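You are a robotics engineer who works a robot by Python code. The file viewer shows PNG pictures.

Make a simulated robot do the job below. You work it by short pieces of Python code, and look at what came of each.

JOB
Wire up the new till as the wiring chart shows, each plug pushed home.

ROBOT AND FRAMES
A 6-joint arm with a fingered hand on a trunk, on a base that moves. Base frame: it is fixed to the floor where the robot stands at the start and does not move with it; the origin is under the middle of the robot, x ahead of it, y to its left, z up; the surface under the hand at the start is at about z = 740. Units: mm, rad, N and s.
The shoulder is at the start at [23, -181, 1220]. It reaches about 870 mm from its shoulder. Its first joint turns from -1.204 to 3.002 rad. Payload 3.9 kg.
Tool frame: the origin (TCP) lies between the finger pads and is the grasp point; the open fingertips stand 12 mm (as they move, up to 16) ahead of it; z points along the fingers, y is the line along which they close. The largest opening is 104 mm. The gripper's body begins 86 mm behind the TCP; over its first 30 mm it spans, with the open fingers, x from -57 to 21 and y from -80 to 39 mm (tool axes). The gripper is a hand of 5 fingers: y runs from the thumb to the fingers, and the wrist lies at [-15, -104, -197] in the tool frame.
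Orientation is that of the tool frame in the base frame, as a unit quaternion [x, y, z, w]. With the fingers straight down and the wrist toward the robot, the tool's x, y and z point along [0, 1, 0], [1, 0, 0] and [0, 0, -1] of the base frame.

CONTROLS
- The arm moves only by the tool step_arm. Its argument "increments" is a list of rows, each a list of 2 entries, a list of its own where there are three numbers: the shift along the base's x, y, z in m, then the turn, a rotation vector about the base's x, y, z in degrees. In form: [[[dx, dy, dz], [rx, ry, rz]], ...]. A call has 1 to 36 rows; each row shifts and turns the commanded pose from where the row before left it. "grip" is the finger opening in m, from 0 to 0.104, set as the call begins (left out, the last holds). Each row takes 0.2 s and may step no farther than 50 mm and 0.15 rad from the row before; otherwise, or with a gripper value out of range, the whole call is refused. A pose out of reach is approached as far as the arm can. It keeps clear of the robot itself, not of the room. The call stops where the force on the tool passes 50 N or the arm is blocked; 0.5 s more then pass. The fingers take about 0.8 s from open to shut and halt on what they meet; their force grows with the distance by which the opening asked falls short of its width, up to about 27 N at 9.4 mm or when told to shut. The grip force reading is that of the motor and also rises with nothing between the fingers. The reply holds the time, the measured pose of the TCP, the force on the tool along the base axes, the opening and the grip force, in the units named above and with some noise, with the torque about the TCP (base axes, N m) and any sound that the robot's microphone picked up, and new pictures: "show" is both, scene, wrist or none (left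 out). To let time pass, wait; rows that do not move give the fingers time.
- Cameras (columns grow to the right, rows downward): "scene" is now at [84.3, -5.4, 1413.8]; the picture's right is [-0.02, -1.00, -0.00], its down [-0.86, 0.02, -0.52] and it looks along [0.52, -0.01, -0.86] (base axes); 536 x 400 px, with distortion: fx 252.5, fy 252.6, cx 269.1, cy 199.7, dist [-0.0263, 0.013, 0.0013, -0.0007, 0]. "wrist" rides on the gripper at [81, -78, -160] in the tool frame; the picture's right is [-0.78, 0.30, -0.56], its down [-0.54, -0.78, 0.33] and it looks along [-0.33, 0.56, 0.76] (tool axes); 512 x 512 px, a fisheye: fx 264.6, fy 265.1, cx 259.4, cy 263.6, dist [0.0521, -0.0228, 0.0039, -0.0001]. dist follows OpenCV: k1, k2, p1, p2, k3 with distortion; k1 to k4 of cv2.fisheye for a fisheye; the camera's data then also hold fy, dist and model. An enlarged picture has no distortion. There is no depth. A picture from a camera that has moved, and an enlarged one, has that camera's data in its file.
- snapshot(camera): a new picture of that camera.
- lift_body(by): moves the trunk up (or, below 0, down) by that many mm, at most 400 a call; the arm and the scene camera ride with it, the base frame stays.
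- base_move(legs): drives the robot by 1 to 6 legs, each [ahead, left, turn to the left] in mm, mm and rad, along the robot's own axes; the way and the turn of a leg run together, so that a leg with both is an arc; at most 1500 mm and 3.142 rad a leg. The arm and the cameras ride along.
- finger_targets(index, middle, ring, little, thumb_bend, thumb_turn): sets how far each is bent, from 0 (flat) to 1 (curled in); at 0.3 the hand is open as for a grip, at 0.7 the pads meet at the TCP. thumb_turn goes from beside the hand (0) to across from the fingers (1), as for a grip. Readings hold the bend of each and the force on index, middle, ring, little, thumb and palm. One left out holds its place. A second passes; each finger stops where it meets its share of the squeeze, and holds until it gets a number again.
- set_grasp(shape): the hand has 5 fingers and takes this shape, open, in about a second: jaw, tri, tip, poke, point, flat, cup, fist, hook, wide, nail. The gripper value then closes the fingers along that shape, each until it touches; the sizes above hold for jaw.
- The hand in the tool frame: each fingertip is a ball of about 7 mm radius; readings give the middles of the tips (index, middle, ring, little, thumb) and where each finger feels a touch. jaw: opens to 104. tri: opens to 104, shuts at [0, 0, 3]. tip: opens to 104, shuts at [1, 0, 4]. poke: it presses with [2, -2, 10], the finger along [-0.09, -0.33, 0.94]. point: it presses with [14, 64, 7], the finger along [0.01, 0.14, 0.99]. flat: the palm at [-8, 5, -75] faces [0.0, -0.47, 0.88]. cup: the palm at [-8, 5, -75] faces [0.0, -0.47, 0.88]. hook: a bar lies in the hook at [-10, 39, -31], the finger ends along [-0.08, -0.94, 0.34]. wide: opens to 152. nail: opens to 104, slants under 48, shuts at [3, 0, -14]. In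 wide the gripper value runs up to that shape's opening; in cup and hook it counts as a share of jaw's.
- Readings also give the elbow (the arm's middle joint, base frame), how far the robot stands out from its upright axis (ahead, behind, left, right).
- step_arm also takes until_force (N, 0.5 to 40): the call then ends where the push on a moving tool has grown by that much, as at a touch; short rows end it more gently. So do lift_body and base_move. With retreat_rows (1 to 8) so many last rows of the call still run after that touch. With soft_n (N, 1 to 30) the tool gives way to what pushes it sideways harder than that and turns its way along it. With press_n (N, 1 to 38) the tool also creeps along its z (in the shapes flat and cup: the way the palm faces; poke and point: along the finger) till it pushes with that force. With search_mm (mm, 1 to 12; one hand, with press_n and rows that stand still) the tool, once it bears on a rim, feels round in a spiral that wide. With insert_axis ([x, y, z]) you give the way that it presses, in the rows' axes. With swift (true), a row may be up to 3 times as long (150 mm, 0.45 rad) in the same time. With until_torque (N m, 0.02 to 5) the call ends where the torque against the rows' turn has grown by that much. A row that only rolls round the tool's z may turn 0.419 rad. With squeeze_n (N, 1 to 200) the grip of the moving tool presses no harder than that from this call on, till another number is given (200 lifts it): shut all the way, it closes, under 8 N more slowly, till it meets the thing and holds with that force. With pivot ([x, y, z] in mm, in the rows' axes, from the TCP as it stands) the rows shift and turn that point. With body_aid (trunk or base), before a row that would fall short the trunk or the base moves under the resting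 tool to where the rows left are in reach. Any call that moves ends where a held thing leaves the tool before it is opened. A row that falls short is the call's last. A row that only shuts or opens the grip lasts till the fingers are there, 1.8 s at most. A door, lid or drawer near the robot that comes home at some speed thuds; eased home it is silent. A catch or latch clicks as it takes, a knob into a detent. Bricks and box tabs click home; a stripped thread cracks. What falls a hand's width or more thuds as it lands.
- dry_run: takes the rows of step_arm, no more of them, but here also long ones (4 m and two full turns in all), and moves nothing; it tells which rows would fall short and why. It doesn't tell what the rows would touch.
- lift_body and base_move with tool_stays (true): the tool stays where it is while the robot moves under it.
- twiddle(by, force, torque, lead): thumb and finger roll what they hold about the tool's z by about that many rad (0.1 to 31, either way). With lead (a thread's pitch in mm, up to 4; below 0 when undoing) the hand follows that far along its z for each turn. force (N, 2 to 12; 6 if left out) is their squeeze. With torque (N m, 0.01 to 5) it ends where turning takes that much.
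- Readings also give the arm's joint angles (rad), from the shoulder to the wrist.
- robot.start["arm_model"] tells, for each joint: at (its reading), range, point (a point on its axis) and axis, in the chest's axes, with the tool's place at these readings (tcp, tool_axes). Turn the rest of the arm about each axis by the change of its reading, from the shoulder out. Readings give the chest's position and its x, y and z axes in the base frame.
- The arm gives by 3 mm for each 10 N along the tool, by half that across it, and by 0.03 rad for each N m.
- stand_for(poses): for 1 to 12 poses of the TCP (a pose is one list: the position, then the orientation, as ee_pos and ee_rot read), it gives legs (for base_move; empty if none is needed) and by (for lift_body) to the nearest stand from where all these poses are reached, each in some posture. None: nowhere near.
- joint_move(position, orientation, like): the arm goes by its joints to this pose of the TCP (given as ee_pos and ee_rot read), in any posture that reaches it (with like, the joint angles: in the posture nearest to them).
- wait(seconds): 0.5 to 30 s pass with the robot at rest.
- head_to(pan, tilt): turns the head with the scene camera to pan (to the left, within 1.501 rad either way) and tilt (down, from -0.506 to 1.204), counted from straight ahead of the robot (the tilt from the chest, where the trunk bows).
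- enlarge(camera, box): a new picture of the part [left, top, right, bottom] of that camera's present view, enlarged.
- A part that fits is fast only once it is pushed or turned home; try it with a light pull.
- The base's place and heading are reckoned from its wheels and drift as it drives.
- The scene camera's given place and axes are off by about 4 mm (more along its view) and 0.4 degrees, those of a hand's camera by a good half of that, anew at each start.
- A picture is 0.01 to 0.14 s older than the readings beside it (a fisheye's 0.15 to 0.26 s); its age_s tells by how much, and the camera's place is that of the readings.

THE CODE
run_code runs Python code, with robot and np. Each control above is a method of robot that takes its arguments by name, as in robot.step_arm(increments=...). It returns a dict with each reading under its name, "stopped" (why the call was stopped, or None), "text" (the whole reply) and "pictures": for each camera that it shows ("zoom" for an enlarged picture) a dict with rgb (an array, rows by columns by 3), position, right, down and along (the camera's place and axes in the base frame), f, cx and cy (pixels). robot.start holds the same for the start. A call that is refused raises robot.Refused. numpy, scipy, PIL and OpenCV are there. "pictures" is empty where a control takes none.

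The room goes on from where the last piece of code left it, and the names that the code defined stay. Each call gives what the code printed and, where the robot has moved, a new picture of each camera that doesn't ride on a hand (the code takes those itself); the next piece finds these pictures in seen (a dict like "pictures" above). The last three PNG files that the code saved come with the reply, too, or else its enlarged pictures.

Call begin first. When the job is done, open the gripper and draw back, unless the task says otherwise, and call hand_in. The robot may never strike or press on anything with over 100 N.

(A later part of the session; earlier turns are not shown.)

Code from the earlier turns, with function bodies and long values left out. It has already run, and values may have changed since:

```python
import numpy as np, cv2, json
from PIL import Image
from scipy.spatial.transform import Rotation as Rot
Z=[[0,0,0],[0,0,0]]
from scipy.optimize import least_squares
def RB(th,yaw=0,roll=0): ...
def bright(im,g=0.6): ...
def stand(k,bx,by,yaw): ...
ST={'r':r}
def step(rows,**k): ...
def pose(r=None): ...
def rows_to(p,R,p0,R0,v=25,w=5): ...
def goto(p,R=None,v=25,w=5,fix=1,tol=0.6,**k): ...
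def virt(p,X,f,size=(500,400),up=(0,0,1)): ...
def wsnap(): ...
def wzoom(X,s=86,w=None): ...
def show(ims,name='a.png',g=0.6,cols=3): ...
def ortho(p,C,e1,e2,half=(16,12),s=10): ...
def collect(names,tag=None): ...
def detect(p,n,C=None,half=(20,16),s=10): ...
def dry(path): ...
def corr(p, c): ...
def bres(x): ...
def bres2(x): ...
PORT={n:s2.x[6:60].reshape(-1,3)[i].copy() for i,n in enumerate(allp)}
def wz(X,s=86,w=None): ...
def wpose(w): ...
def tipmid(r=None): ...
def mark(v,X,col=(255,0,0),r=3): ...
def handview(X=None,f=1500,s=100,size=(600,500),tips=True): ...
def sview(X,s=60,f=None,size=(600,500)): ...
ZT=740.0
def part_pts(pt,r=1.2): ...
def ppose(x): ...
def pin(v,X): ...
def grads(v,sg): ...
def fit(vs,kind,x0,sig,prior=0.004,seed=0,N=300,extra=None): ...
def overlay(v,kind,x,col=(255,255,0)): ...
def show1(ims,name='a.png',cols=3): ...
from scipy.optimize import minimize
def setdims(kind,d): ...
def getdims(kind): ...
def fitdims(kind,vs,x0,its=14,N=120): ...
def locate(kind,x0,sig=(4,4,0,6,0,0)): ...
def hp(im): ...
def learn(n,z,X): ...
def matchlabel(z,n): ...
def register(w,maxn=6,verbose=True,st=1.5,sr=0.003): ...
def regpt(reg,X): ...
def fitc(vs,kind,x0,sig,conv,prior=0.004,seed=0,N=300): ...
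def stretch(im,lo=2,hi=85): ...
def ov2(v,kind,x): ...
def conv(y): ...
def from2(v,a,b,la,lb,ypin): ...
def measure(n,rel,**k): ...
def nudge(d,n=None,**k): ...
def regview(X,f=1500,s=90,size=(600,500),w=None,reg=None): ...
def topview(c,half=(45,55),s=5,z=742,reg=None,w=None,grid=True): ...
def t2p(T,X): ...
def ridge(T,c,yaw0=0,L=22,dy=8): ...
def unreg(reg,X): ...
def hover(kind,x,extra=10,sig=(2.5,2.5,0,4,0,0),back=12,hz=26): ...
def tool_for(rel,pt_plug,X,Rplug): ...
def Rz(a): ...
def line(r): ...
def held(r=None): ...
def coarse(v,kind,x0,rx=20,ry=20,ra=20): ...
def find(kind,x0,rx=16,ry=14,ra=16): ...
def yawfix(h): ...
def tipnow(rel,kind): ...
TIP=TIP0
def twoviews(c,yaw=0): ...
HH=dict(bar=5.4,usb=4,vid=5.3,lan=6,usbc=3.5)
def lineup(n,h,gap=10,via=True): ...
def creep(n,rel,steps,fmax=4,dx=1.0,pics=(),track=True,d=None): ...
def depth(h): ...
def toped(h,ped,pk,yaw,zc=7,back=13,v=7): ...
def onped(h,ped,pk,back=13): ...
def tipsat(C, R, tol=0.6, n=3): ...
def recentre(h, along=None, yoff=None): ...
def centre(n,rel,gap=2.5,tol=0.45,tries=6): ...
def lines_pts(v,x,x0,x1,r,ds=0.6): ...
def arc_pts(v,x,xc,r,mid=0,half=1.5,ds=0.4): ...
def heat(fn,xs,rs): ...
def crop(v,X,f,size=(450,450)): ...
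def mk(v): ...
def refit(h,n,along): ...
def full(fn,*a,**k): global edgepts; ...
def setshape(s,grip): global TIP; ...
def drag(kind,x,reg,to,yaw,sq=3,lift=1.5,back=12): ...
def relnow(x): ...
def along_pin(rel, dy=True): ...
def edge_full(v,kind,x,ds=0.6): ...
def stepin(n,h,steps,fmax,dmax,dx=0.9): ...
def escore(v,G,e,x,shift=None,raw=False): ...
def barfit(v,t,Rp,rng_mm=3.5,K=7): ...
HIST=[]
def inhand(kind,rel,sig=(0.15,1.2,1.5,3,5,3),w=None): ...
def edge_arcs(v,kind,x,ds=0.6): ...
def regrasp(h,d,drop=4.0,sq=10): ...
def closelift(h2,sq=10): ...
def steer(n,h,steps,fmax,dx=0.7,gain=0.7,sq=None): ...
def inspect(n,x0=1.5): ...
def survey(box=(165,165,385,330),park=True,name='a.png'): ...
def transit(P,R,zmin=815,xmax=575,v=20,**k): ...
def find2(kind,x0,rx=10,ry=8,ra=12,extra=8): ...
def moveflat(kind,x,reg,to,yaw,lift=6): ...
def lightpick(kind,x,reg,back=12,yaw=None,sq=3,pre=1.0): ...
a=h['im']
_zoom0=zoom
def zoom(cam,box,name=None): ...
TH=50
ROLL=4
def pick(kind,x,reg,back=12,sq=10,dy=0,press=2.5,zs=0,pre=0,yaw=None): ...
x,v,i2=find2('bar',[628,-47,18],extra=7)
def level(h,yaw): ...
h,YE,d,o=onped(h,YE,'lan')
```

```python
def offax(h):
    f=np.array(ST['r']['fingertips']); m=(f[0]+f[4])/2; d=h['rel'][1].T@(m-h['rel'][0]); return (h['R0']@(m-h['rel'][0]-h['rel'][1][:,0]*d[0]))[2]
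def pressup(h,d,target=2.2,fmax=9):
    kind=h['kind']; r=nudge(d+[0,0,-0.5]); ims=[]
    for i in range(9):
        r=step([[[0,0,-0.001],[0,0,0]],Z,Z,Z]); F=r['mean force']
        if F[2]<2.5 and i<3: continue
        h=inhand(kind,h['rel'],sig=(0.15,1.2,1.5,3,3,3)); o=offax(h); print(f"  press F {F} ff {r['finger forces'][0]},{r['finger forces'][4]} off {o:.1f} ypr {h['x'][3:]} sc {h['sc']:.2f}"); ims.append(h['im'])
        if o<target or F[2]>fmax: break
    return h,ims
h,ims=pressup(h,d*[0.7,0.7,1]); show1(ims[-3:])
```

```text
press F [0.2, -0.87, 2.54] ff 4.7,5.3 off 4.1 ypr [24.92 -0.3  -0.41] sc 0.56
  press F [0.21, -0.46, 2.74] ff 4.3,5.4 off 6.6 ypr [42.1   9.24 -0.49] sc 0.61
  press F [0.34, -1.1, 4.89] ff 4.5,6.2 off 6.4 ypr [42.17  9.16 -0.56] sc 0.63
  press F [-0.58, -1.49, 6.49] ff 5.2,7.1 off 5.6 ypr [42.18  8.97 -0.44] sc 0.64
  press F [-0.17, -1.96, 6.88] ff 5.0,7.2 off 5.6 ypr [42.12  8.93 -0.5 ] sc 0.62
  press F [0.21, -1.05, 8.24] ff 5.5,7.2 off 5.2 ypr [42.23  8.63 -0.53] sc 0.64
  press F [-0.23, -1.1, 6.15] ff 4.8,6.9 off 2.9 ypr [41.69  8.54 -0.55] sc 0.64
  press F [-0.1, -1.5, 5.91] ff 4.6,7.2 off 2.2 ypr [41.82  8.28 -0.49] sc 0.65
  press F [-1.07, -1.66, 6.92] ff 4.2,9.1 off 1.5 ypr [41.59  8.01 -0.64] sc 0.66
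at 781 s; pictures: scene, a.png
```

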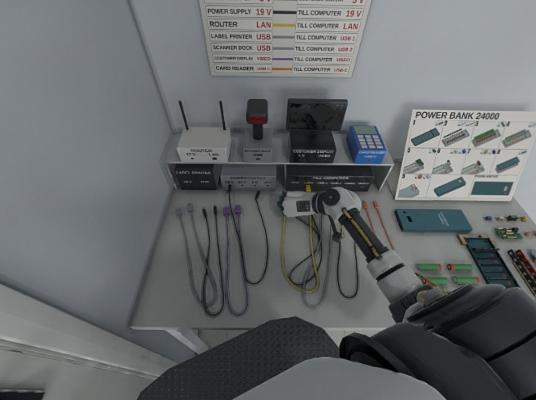

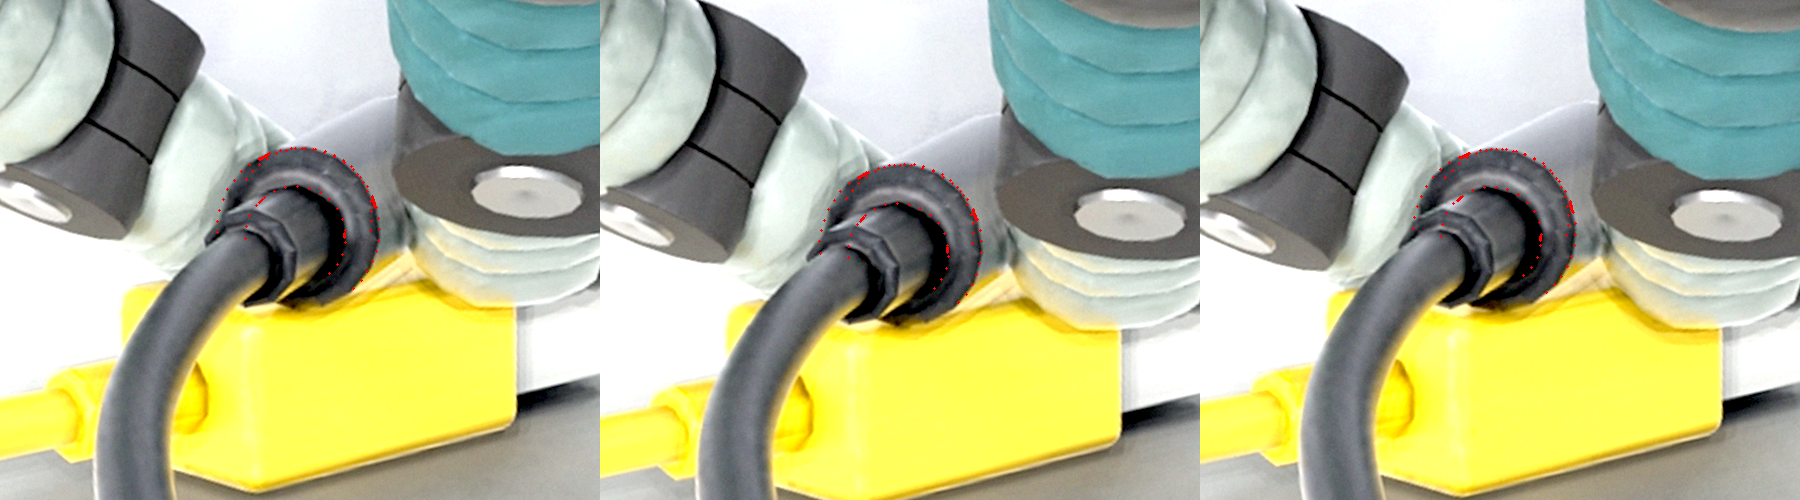

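```python
_barfit0=barfit
def barfit(v,t,Rp,rng_mm=3.5,K=8,amax=9):
    c0=t+Rp@[-13,0,0]
    def cv_(y):
        Rr=Rp@Rot.from_euler('ZY',y[2:4],degrees=True).as_matrix(); return np.r_[c0+Rp@[0,y[0],y[1]]+Rr@[13,0,0],Rot.from_matrix(Rr).as_euler('ZYX',degrees=True)]
    x0=cv_(np.zeros(4)); G=grads(v,1.6); pm=v['f']/np.linalg.norm(c0-v['position']); pk=[]
    for xc,r,k in [(-24.8,5.42,1),(-35.5,3.17,1.4)]:
        n=int(rng_mm*k*pm); uu,vv=np.meshgrid(np.arange(-n,n+1),np.arange(-n,n+1)); sh=np.stack([uu.ravel(),vv.ravel()],1).astype(float)
        H=escore(v,G,arc_pts(v,x0,xc,r,0,2.0,0.35),x0,shift=sh).reshape(uu.shape).astype(np.float32)
        mx=np.argwhere(H==cv2.dilate(H,np.ones((5,5)))); mx=sorted(mx,key=lambda m:-H[m[0],m[1]])[:K if k==1 else K+6]
        pk.append([pin(v,t+Rp@[xc,0,0])+[uu[j,i],vv[j,i]] for j,i in mx])
    e=edge_arcs(v,'bar',x0,0.5); cs=[]
    def rs(y,a,b):
        tt,R=ppose(cv_(y)); return np.r_[pin(v,tt+R@[-24.8,0,0])-a,pin(v,tt+R@[-35.5,0,0])-b]
    def cost(y):
        x=cv_(y); d=ppose(x)[1][:,0]@(c0-v['position'])/np.linalg.norm(c0-v['position'])
        return -escore(v,G,e,x)+0.002*((y/[2,2,5,5])**2).sum()+0.05*max(0,np.hypot(y[2],y[3])-amax)+0.05*max(0,12-np.degrees(np.arccos(d)))
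    for a in pk[0]:
        for b in pk[1]:
            y=least_squares(rs,np.zeros(4),args=(a,b),max_nfev=6).x; cs.append((cost(y),y))
    cs.sort(key=lambda c:c[0]); out=[]
    for c,y in cs[:6]:
        e=edge_arcs(v,'bar',cv_(y),0.5)
        s=minimize(cost,y,method='Nelder-Mead',options=dict(initial_simplex=np.vstack([y,y+np.diag([.25,.25,.9,.9])]),xatol=0.02,fatol=1e-4,maxfev=200)); out.append((s.fun,cv_(s.x)))
    out.sort(key=lambda c:c[0]); tips=[x[:3]+ppose(x)[1]@[9,0,0] for _,x in out]
    riv=[f-out[0][0] for (f,_),tp in zip(out,tips) if np.linalg.norm(tp-tips[0])>0.7]
    return out[0][1],-out[0][0],(min(riv) if riv else 1)
hg=HIST[-9]; print(hg['x'][3:]); t,Rr=hg['rel']; up=pose()[1].T@[0,0,1]
h=inhand('bar',(t+up*3.5,Rr)); depth(h); a=h['im']
r=step([[[0,0,0.003],[0,0,0]]]*4+[Z]*2,grip=0,squeeze_n=10); line(r)
h=inhand('bar',h['rel']); depth(h); show1([a,h['im']])
```

```text
[24.92 -0.3  -0.41]
 tips at -9.4 along, off axis [-0.1   0.2  -0.57] ypr [25.23  0.29 -0.42] sc 0.59 d 20.7
[574.3, -18.5, 766.8] [-0.07, 0.27, -0.33] [-0.03, -0.02, 0.01] 0.0 4.5 [6.5, 0.1, 0.0, 0.1, 6.1, 0.0] [1.3, 8.5, 5.5] [1.1, -11.6, 3.0] [[0.9, 4.0, 3.6], None, None, None, [0.2, -6.4, 3.2]] None
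 tips at -11.0 along, off axis [-0.01  0.04 -0.16] ypr [16.34 -0.28 -0.43] sc 0.56 d 20.1
at 782 s; pictures: scene, a.png
```

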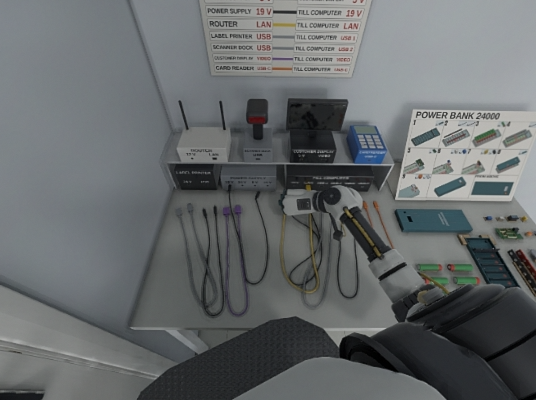

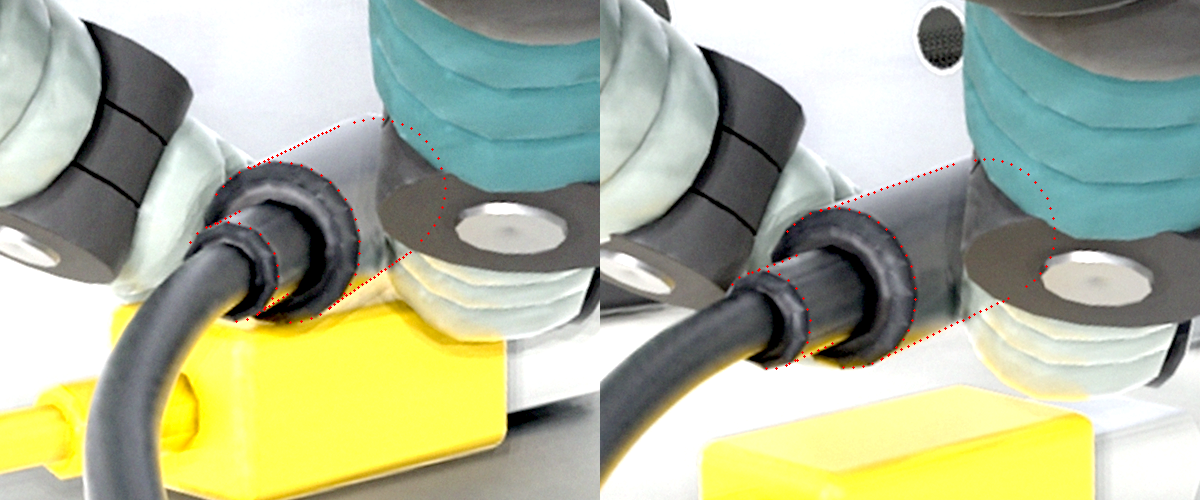

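```python
print(held()); r=nudge([0,0,6]); 
h=lineup('T19',h,gap=9); depth(h); ims=[h['im']]
if np.abs(h['x'][3:5]).max()>1.5: h=lineup('T19',h,gap=6); depth(h); ims.append(h['im'])
ims.append(bright(handview(PORT['T19']-[15,0,0],f=1500,s=110)['rgb']))
show1(ims)
```

```text
True
[615.8, -52.5, 775.5] None [-0.03, 0.04, -0.03] 0.0 4.5 [6.4, 0.0, 0.1, 0.0, 6.3, 0.1] [1.3, 8.5, 5.5] [-1.0, -11.5, 3.6] [[-0.6, 3.9, 4.3], None, None, None, [-0.9, -6.0, 3.7]] None
 meas T19: port-tip=[ 7.36  1.86 -5.67] ypr=[ 1.9  -3.26 -0.15] sc=0.45 sp=0.2 reg=[ 0.2   0.29 -0.49] pinch=[ 1.23 -2.38  1.69]
 tips at -10.2 along, off axis [ 0.03  0.91 -1.11] ypr [ 1.9  -3.26 -0.15] sc 0.45 d 20.0
[620.3, -51.8, 771.9] None [0.02, 0.02, 0.01] 0.0 4.8 [6.3, 0.1, 0.1, 0.0, 6.3, 0.0] [1.3, 8.5, 5.5] [-1.0, -11.5, 3.6] [[-0.2, 4.1, 3.6], None, None, None, [-1.3, -6.6, 3.5]] None
 meas T19: port-tip=[ 3.57  1.94 -1.12] ypr=[-0.29  0.08 -0.73] sc=0.45 sp=0.6 reg=[ 0.99 -0.07 -0.73] pinch=[ 1.18 -2.34  1.64]
 tips at -10.2 along, off axis [ 0.    0.84 -1.21] ypr [-0.29  0.08 -0.73] sc 0.45 d 20.0
at 787 s; pictures: scene, a.png
```

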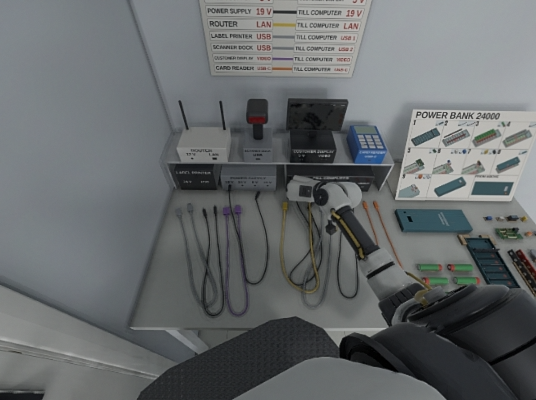

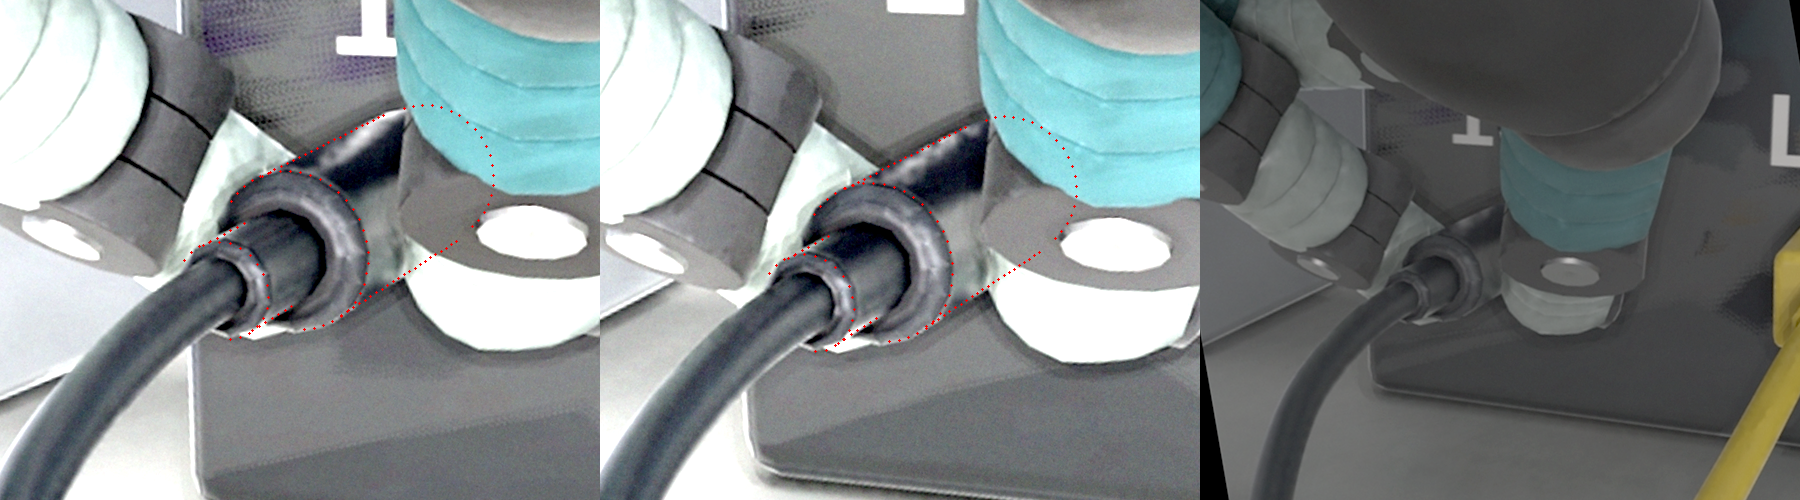

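```python
centre('T19',h['rel'],gap=1.8,tol=0.35); h=measure('T19',h['rel']); im0=h['im']
h,ims=stepin('T19',h,9,1.8,6,dx=0.7); depth(h); show1([im0]+ims[-2:])
```

```text
centred [ 1.71  0.3  -0.67] 5
 meas T19: port-tip=[ 1.67 -0.76 -0.29] ypr=[ 1.95 -0.26 -0.71] sc=0.46 sp=0.2 reg=[ 0.74 -0.16  0.28] pinch=[ 0.83 -2.44  1.31]
 meas T19: port-tip=[ 1.7  -0.92  1.01] ypr=[ 2.53  0.37 -0.71] sc=0.44 sp=0.1 reg=[ 0.72 -0.17  0.27] pinch=[ 1.57 -2.54  2.02]
   F [-0.15, -0.07, 0.3] [-0.02, -0.02, 0.0] [5.9, 0.1, 0.0, 0.0, 5.8, 0.0] 
 meas T19: port-tip=[0.94 0.22 1.03] ypr=[ 5.35  3.78 -0.68] sc=0.42 sp=0.1 reg=[1.13 1.67 0.19] pinch=[ 0.72 -3.47  1.32]
   F [-0.05, 0.01, -0.27] [0.0, -0.02, -0.04] [6.4, 0.0, 0.1, 0.0, 6.2, 0.0] 
 meas T19: port-tip=[ 0.19  0.14 -0.04] ypr=[-0.73 -1.34 -1.1 ] sc=0.43 sp=0.2 reg=[ 0.84  1.14 -0.08] pinch=[ 1.72 -1.69  1.88]
   F [0.04, 0.08, -0.26] [-0.02, 0.04, 0.01] [6.4, 0.0, 0.0, 0.0, 6.1, 0.0] 
 meas T19: port-tip=[ 0.11 -0.17  0.16] ypr=[ 0.36 -1.02 -1.14] sc=0.44 sp=0.3 reg=[ 0.77  1.14 -0.1 ] pinch=[ 1.82 -1.64  1.97]
   F [0.03, -0.19, 0.44] [-0.02, 0.0, -0.01] [5.9, 0.1, 0.0, 0.0, 6.0, 0.1] 
 meas T19: port-tip=[-0.55 -0.29 -0.03] ypr=[-0.21 -1.11 -1.2 ] sc=0.44 sp=0.2 reg=[ 0.54 -0.27 -0.04] pinch=[ 1.79 -1.58  1.94]
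   F [-1.11, -0.27, -0.66] [-0.04, 0.01, -0.02] [5.9, 0.1, 0.1, 0.0, 6.2, 0.1] 
 meas T19: port-tip=[-0.58 -0.64  0.05] ypr=[ 0.19 -0.85 -1.21] sc=0.44 sp=0.3 reg=[ 0.56 -0.22 -0.03] pinch=[ 1.82 -1.44  1.97]
   F [-0.78, -0.1, 0.01] [0.01, 0.04, -0.02] [5.8, 0.1, 0.0, 0.0, 6.2, 0.0] 
 meas T19: port-tip=[-1.07 -0.37  0.11] ypr=[ 0.97 -0.25 -1.05] sc=0.45 sp=0.5 reg=[-0.05  2.12  0.11] pinch=[ 1.84 -1.52  1.99]
   F [-1.44, 0.22, -0.31] [-0.03, -0.02, 0.02] [6.4, 0.0, 0.0, 0.0, 6.1, 0.1] 
 meas T19: port-tip=[-2.51  0.24 -0.43] ypr=[ 0.96  3.38 -1.08] sc=0.49 sp=0.1 reg=[ 0.86 -0.33 -0.02] pinch=[ 0.52 -2.18  0.77]
   F [-1.63, 0.12, -0.92] [-0.01, 0.0, 0.0] [8.6, 0.0, 0.0, 0.1, 8.5, 0.0] 
 meas T19: port-tip=[-3.65  3.06 -1.24] ypr=[ 8.97  7.45 -0.55] sc=0.33 sp=0.2 reg=[0.6  0.27 0.39] pinch=[-1.79 -7.36 -0.89]
   F [-1.29, -0.16, -0.83] [0.0, -0.03, 0.01] [0.0, 0.0, 0.0, 0.1, 0.0, 0.0] 
 tips at -10.4 along, off axis [-1.26  4.86 -3.72] ypr [ 8.97  7.45 -0.55] sc 0.33 d 9.2
at 804 s; pictures: scene, a.png
```

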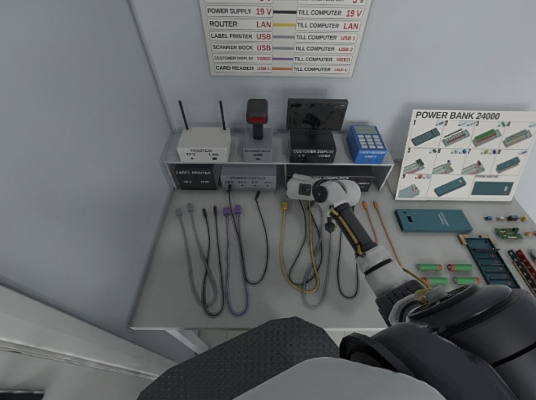

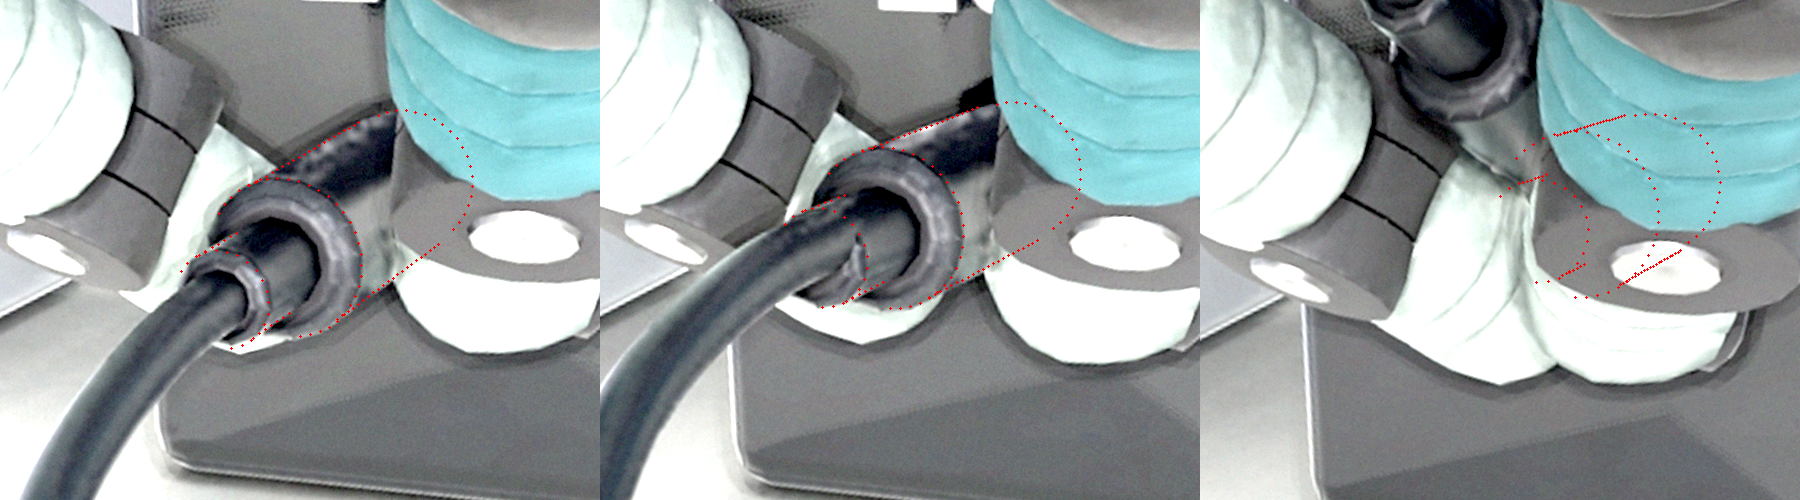

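```python
line(ST['r']); a=handview(PORT['T19']-[20,0,-8],f=1500,s=110); z=sview(PORT['T19']-[20,0,0],s=40); show([a,z,wsnap()])
```

```text
[627.1, -50.7, 770.8] [-1.29, -0.16, -0.83] [0.0, -0.03, 0.01] 0.1 4.5 [0.0, 0.0, 0.0, 0.1, 0.0, 0.0] [2.0, 2.3, 2.8] [-0.8, -6.9, 3.0] None None
at 804 s; pictures: a.png
```

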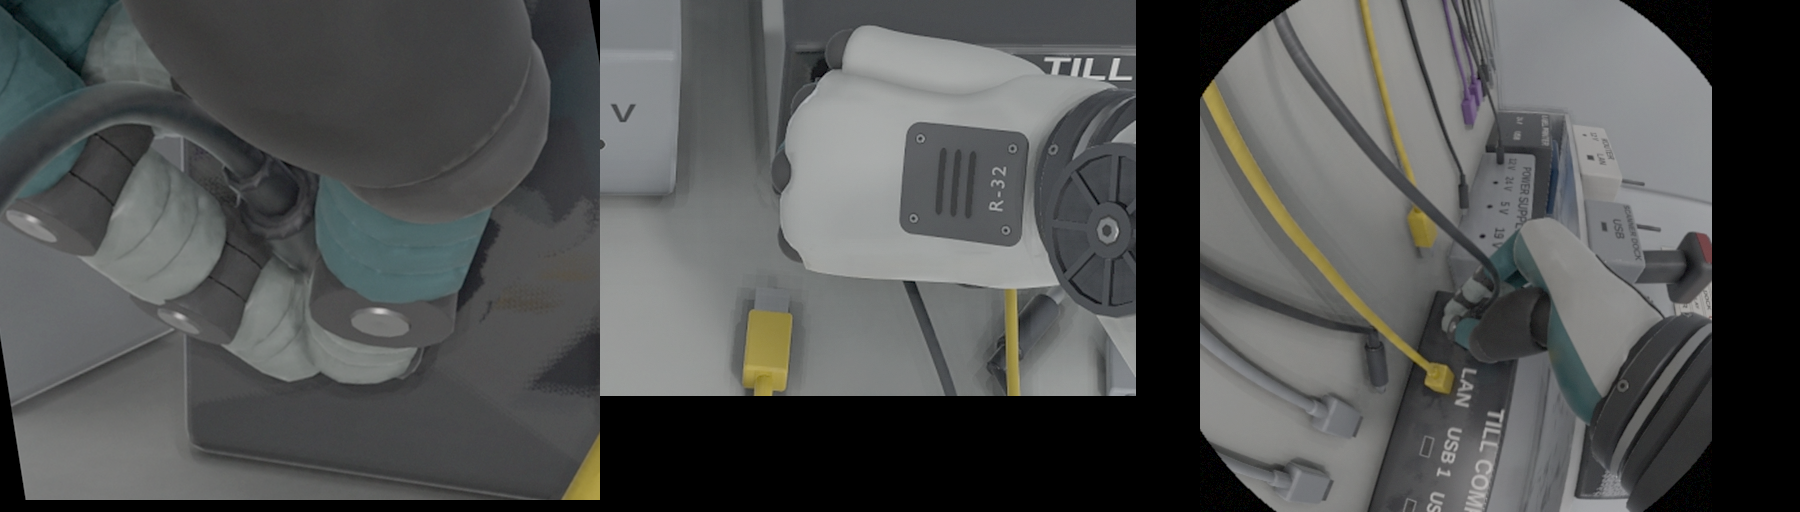

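```python
r=step([Z]*4,grip=0.0075); line(r); a=handview(pose()[0]+[-8,0,4],f=1800,s=90)
r=nudge([-8,0,0],n=6); line(r); b=handview(pose()[0]+[-8,0,4],f=1800,s=90); show([a,b])
```

```text
[627.2, -50.5, 770.7] [-0.02, -0.13, -0.29] [-0.02, -0.02, -0.02] 10.9 0.1 [0.0, 0.0, 0.0, 0.0, 0.3, 0.0] [0.7, 11.0, 4.1] [0.6, -12.4, 3.7] None None
[620.3, -50.6, 771.0] None [-0.05, 0.04, -0.03] 5.7 3.2 [0.0, 0.0, 0.1, 0.1, 0.0, 0.0] [1.5, 5.6, 2.7] [1.5, -8.3, 1.6] None None
at 807 s; pictures: scene, a.png
```

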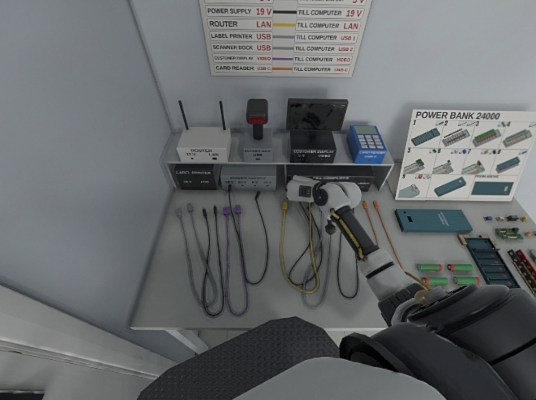

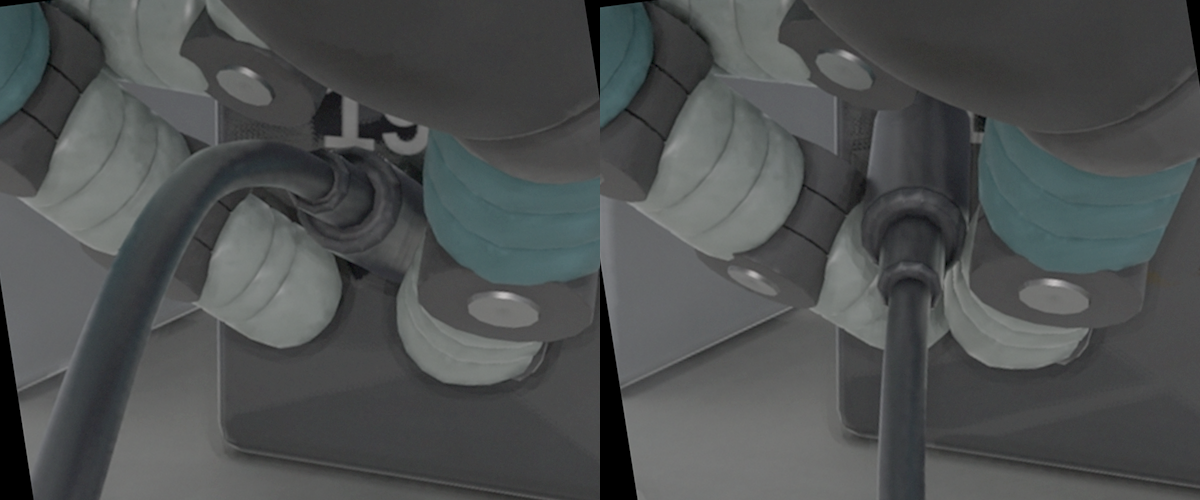

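```python
print(YE)
r=goto([590,-25,768],None,v=4,fix=0); ST['r']=robot.wait(seconds=0.5); line(ST['r']); b=handview(pose()[0]+[-8,0,0],f=1500,s=110); show([b,wsnap()])
```

```text
[588.98 -21.71 746.    -5.4   -0.     0.  ]
[589.3, -25.2, 765.8] [0.19, -0.15, -0.5] [-0.04, 0.01, -0.02] 6.4 1.8 [0.3, 0.0, 0.0, 0.0, 0.2, 0.0] [1.1, 7.4, 3.2] [0.2, -7.5, 2.1] None None
at 811 s; pictures: scene, a.png
```

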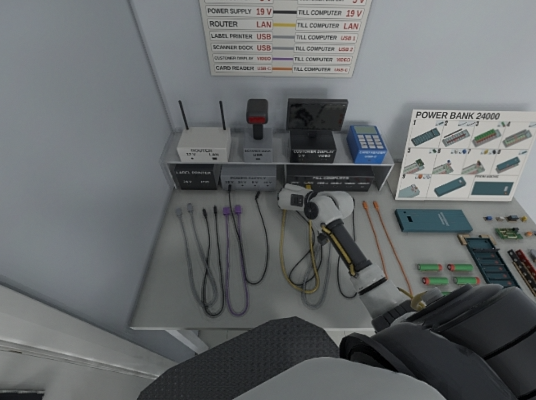

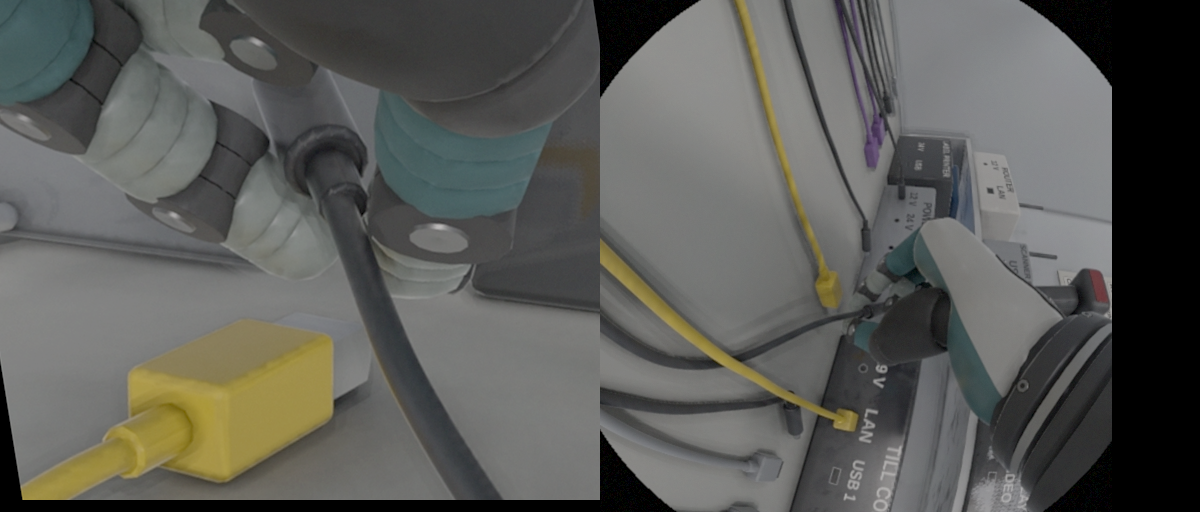

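```python
r=goto([588,-62,768],None,v=5,fix=0); r=goto([588,-62,754],None,v=4,fix=0); r=step([[[0,0,-0.001],[0,0,0]]]*8,until_force=2); line(r)
r=step([Z]*6,grip=0.017); a=handview(pose()[0]+[-8,0,0],f=1500,s=110); r=step([Z]*3,grip=0.026); r=nudge([-6,0,30]); ST['r']=robot.wait(seconds=0.5); b=handview([585,-60,745],f=1200,s=130); show([a,b])
```

```text
STOP stopped in row 4: the held thing left the tool; the commanded pose is now the measured one
[587.1, -61.7, 756.1] None [0.0, 0.0, 0.02] 6.8 0.0 [0.2, 0.0, 0.1, 0.0, 0.1, 0.1] [0.9, 10.0, 4.6] [-0.4, -11.8, 3.3] None None
at 821 s; pictures: scene, a.png
```

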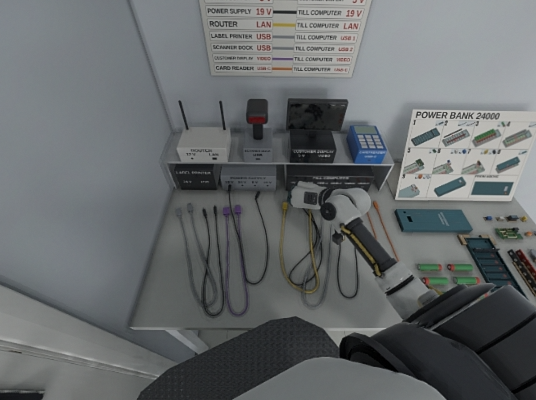

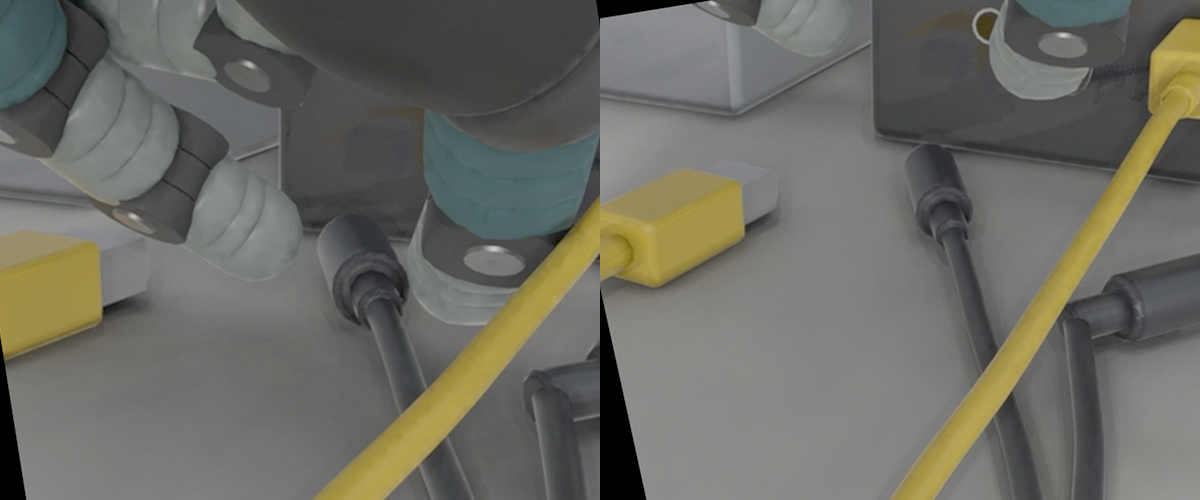

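```python
T=topview((600,-70),half=(70,55),s=5); show1([T['show']],'b.png'); survey()
```

```text
at 825 s; pictures: scene, b.png, a.png
```

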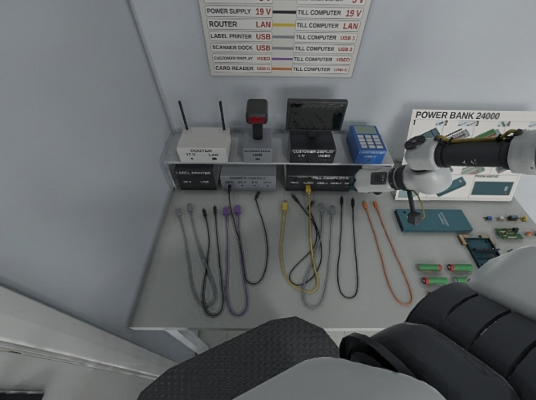

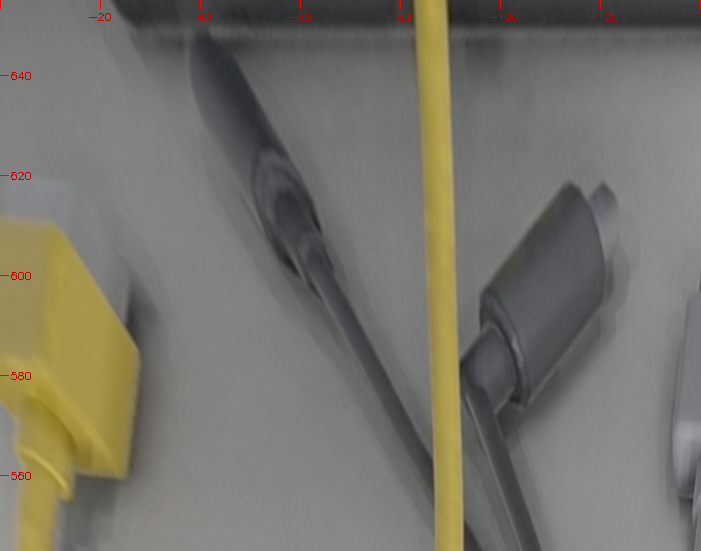

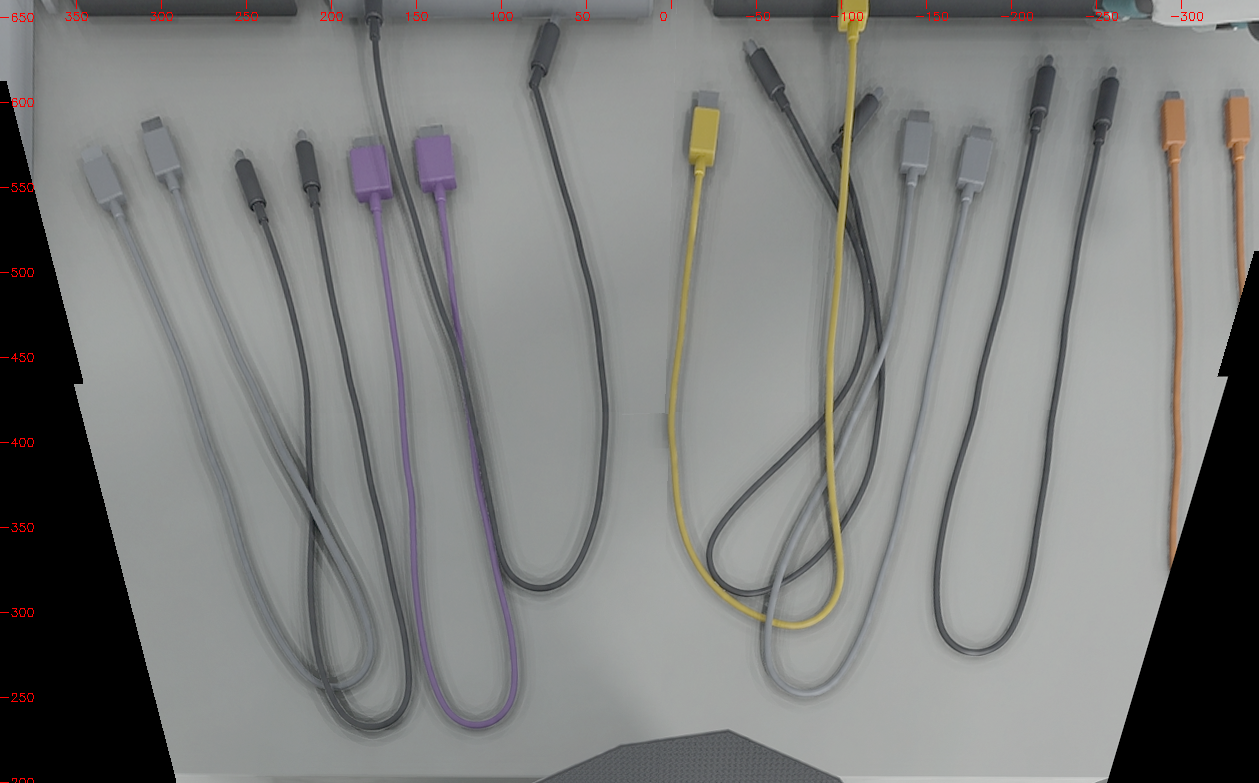

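```python
x,v,ims=find2('bar',[627,-52,30]); 
h=lightpick('bar',x,v['reg'],back=12,sq=3,pre=2.0); line(ST['r']); show1(ims+[h['im']])
```

```text
find [623.26 -50.3  745.4   27.62  -0.    -0.  ] 0.56 [1.65 0.65 1.29]
 find2 [622.84 -50.4  745.54  28.48  -0.    -0.  ] 0.52
 down z 753.4 F [-4.83, 2.83, 4.56] shut z 750.2 5.6 [3.2, 0.0, 0.0, 0.1, 3.4, 0.0] [-1.17, 0.38, 3.35] 
 tips at -11.2 along, off axis [-0.12  0.47  5.47] ypr [26.79  1.06  0.1 ] sc 0.41 d 23.1
[610.2, -59.6, 755.8] [0.18, 0.72, -0.08] [-0.01, 0.0, 0.01] 5.6 2.9 [3.0, 0.0, 0.1, 0.0, 3.0, 0.1] [0.6, 12.6, 3.5] [0.8, -10.5, 2.7] [[1.4, 6.3, 5.1], None, None, None, [1.6, -5.1, 5.5]] None
at 840 s; pictures: scene, a.png
```

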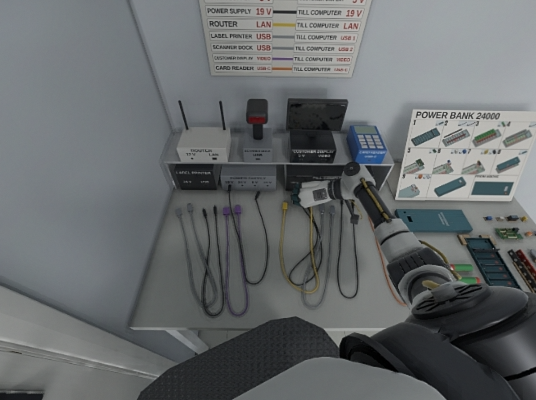

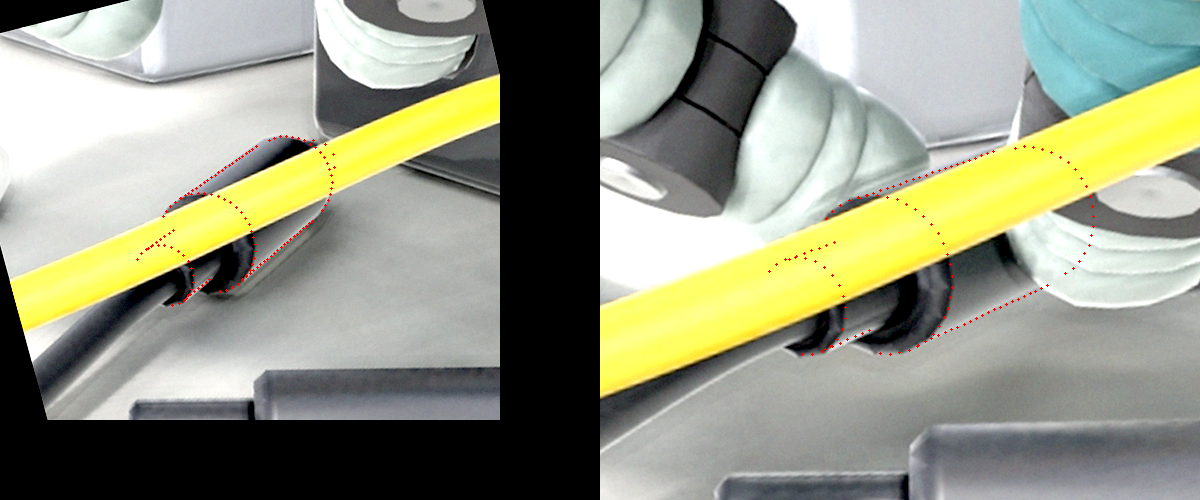

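```python
toped(h,YE,'lan',12,zc=4,v=5); h,YE,d,pim=onped(h,YE,'lan'); line(ST['r']); show1([h['im'],pim])
```

```text
held True [575.5, -20.7, 771.1]
 tips at -10.9 along, off axis [-0.31  0.65  5.29] ypr [12.31 -1.79  0.09] sc 0.56 d 23.1
 ped [586.63 -20.26 746.    -6.09   0.     0.  ] 0.54 to go [-3.54  2.63 -5.86]
[575.6, -20.8, 771.0] [0.37, -0.29, -0.03] [0.02, -0.03, -0.01] 5.6 2.8 [2.9, 0.1, 0.0, 0.1, 2.8, 0.0] [0.6, 12.6, 3.5] [0.8, -10.5, 2.7] [[1.9, 5.9, 5.0], None, None, None, [1.4, -4.8, 4.6]] None
at 844 s; pictures: scene, a.png
```

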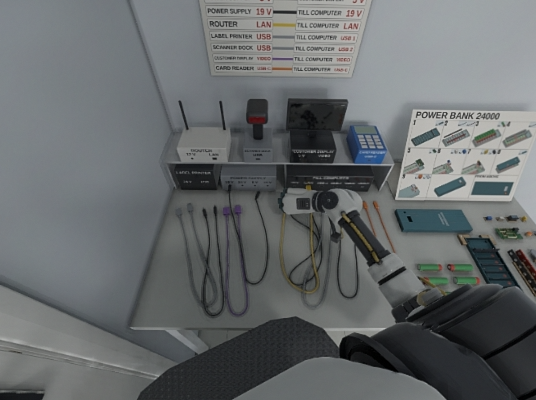

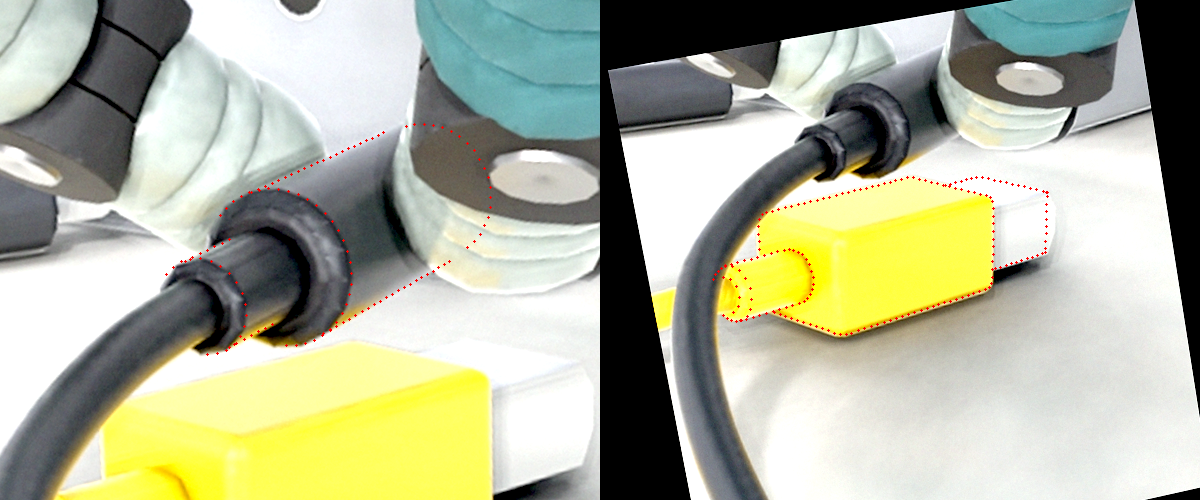

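```python
def tipz(h,reg=None):
    reg=reg or register(h['w'],verbose=False,maxn=4); f=np.array(ST['r']['fingertips']); return regpt(reg,h['p0']+h['R0']@((f[0]+f[4])/2))
def pressup(h,d,pk='lan',target=2.6,fmax=9,n=9):
    kind=h['kind']; ims=[]; zr=ZT+2*HH[pk]+HH[kind]
    if d is not None:
        nudge(d*[1,1,0]); nudge(d*[0,0,1])
    for i in range(n):
        r=step([[[0,0,-0.001],[0,0,0]],Z,Z,Z]); F=r['mean force']
        if F[2]<2.0 and i<3: continue
        h=inhand(kind,h['rel'],sig=(0.15,1.2,1.5,3,3,3)); o=offax(h); oz=tipz(h)[2]-zr; f=np.array(r['fingertips'])
        print(f"  press F {F} ff {r['finger forces'][0]},{r['finger forces'][4]} off {o:.1f} abs {oz:.1f} d {f[0][1]-f[4][1]:.1f} ypr {h['x'][3:]} sc {h['sc']:.2f}"); ims.append(h['im'])
        if min(o,oz+0.7)<target or F[2]>fmax: break
    return h,ims
h,ims=pressup(h,d); show1(ims[-3:])
```

```text
press F [0.35, 0.36, 2.78] ff 3.7,3.6 off 4.9 abs 5.3 d 20.9 ypr [13.06  0.36 -0.26] sc 0.56
  press F [0.39, 0.32, 4.76] ff 3.7,4.2 off 4.3 abs 4.7 d 20.9 ypr [13.24  0.42 -0.25] sc 0.58
  press F [0.45, 0.37, 5.41] ff 4.3,4.0 off 4.2 abs 4.6 d 20.9 ypr [13.05  0.33 -0.22] sc 0.57
  press F [0.57, -0.35, 4.94] ff 3.7,4.8 off 1.9 abs 2.3 d 22.6 ypr [13.33  0.54 -0.39] sc 0.58
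at 850 s; pictures: scene, a.png
```

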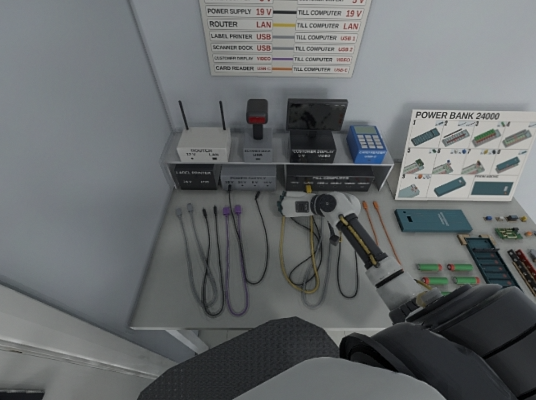

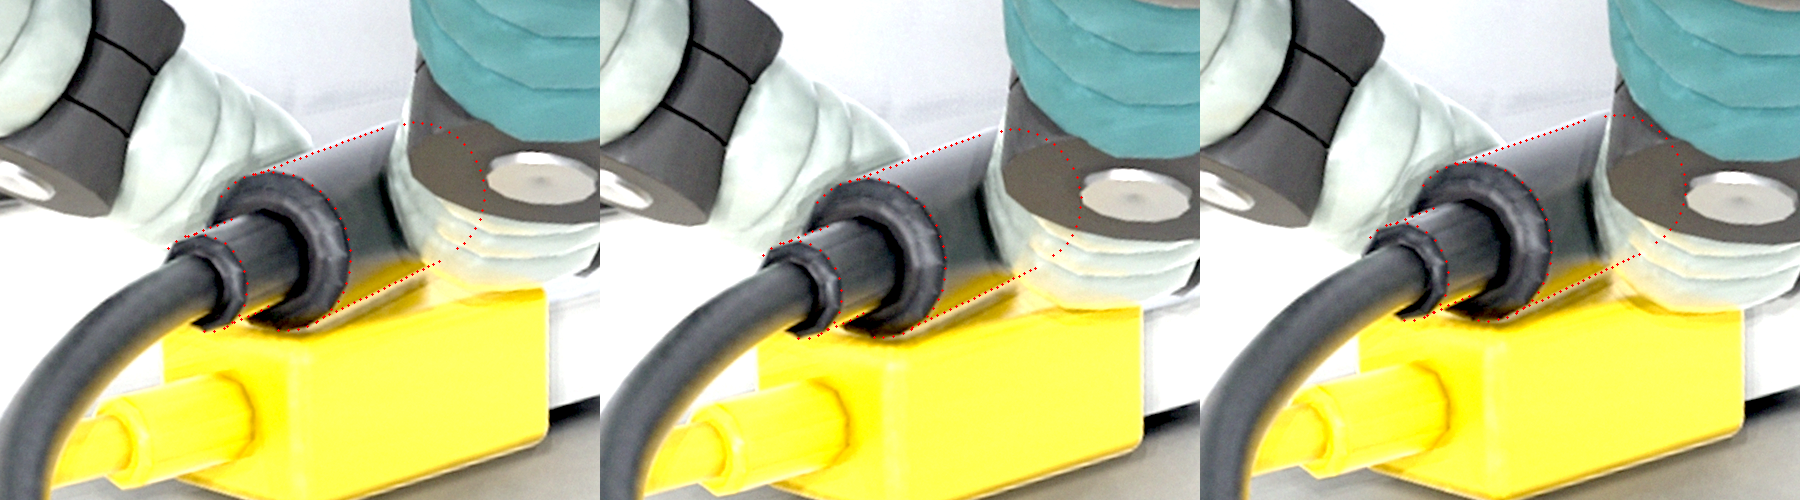

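```python
r=nudge([0,0,5],n=3); r=step([Z]*4,grip=0,squeeze_n=10); line(r); h=inhand('bar',h['rel']); depth(h); ims=[h['im']]
r=nudge([0,0,8]); h=lineup('T19',h,gap=9); depth(h); ims.append(h['im'])
if np.abs(h['x'][3:5]).max()>1.5: h=lineup('T19',h,gap=7); depth(h); ims.append(h['im'])
show1(ims)
```

```text
[573.1, -17.8, 762.7] [-0.04, 0.21, -0.24] [-0.02, 0.0, -0.01] 4.3 4.0 [4.6, 0.1, 0.0, 0.0, 4.8, 0.0] [0.7, 12.1, 5.3] [1.4, -10.1, 2.7] [[0.6, 7.2, 4.5], None, None, None, [1.2, -3.5, 4.2]] None
 tips at -10.6 along, off axis [-0.09  0.53  2.51] ypr [11.77  0.46 -0.29] sc 0.57 d 22.2
[616.8, -53.7, 774.6] None [-0.01, 0.04, -0.01] 4.1 4.5 [4.6, 0.0, 0.0, 0.0, 4.5, 0.1] [0.7, 12.1, 5.3] [0.2, -9.5, 3.3] [[1.0, 7.0, 4.1], None, None, None, [-0.2, -3.7, 3.4]] None
 meas T19: port-tip=[ 7.54 -0.06 -3.3 ] ypr=[ 0.14 -2.39 -0.26] sc=0.42 sp=0.0 reg=[ 1.01  0.13 -0.38] pinch=[ 4.06 -0.04  3.34]
 tips at -9.9 along, off axis [-0.09  1.26  2.1 ] ypr [ 0.14 -2.39 -0.26] sc 0.42 d 21.6
[617.5, -53.3, 776.6] None [0.0, 0.0, -0.01] 4.1 3.7 [4.5, 0.0, 0.0, 0.0, 4.5, 0.0] [0.7, 12.1, 5.3] [0.2, -9.5, 3.3] [[1.1, 7.6, 3.8], None, None, None, [0.3, -3.6, 3.3]] None
 meas T19: port-tip=[ 6.05  0.12 -2.86] ypr=[ 0.92  0.28 -0.78] sc=0.42 sp=0.1 reg=[ 0.98 -0.62  0.08] pinch=[4.17 0.26 3.45]
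 tips at -9.9 along, off axis [-0.    0.9   2.26] ypr [ 0.92  0.28 -0.78] sc 0.42 d 21.6
at 856 s; pictures: scene, a.png
```

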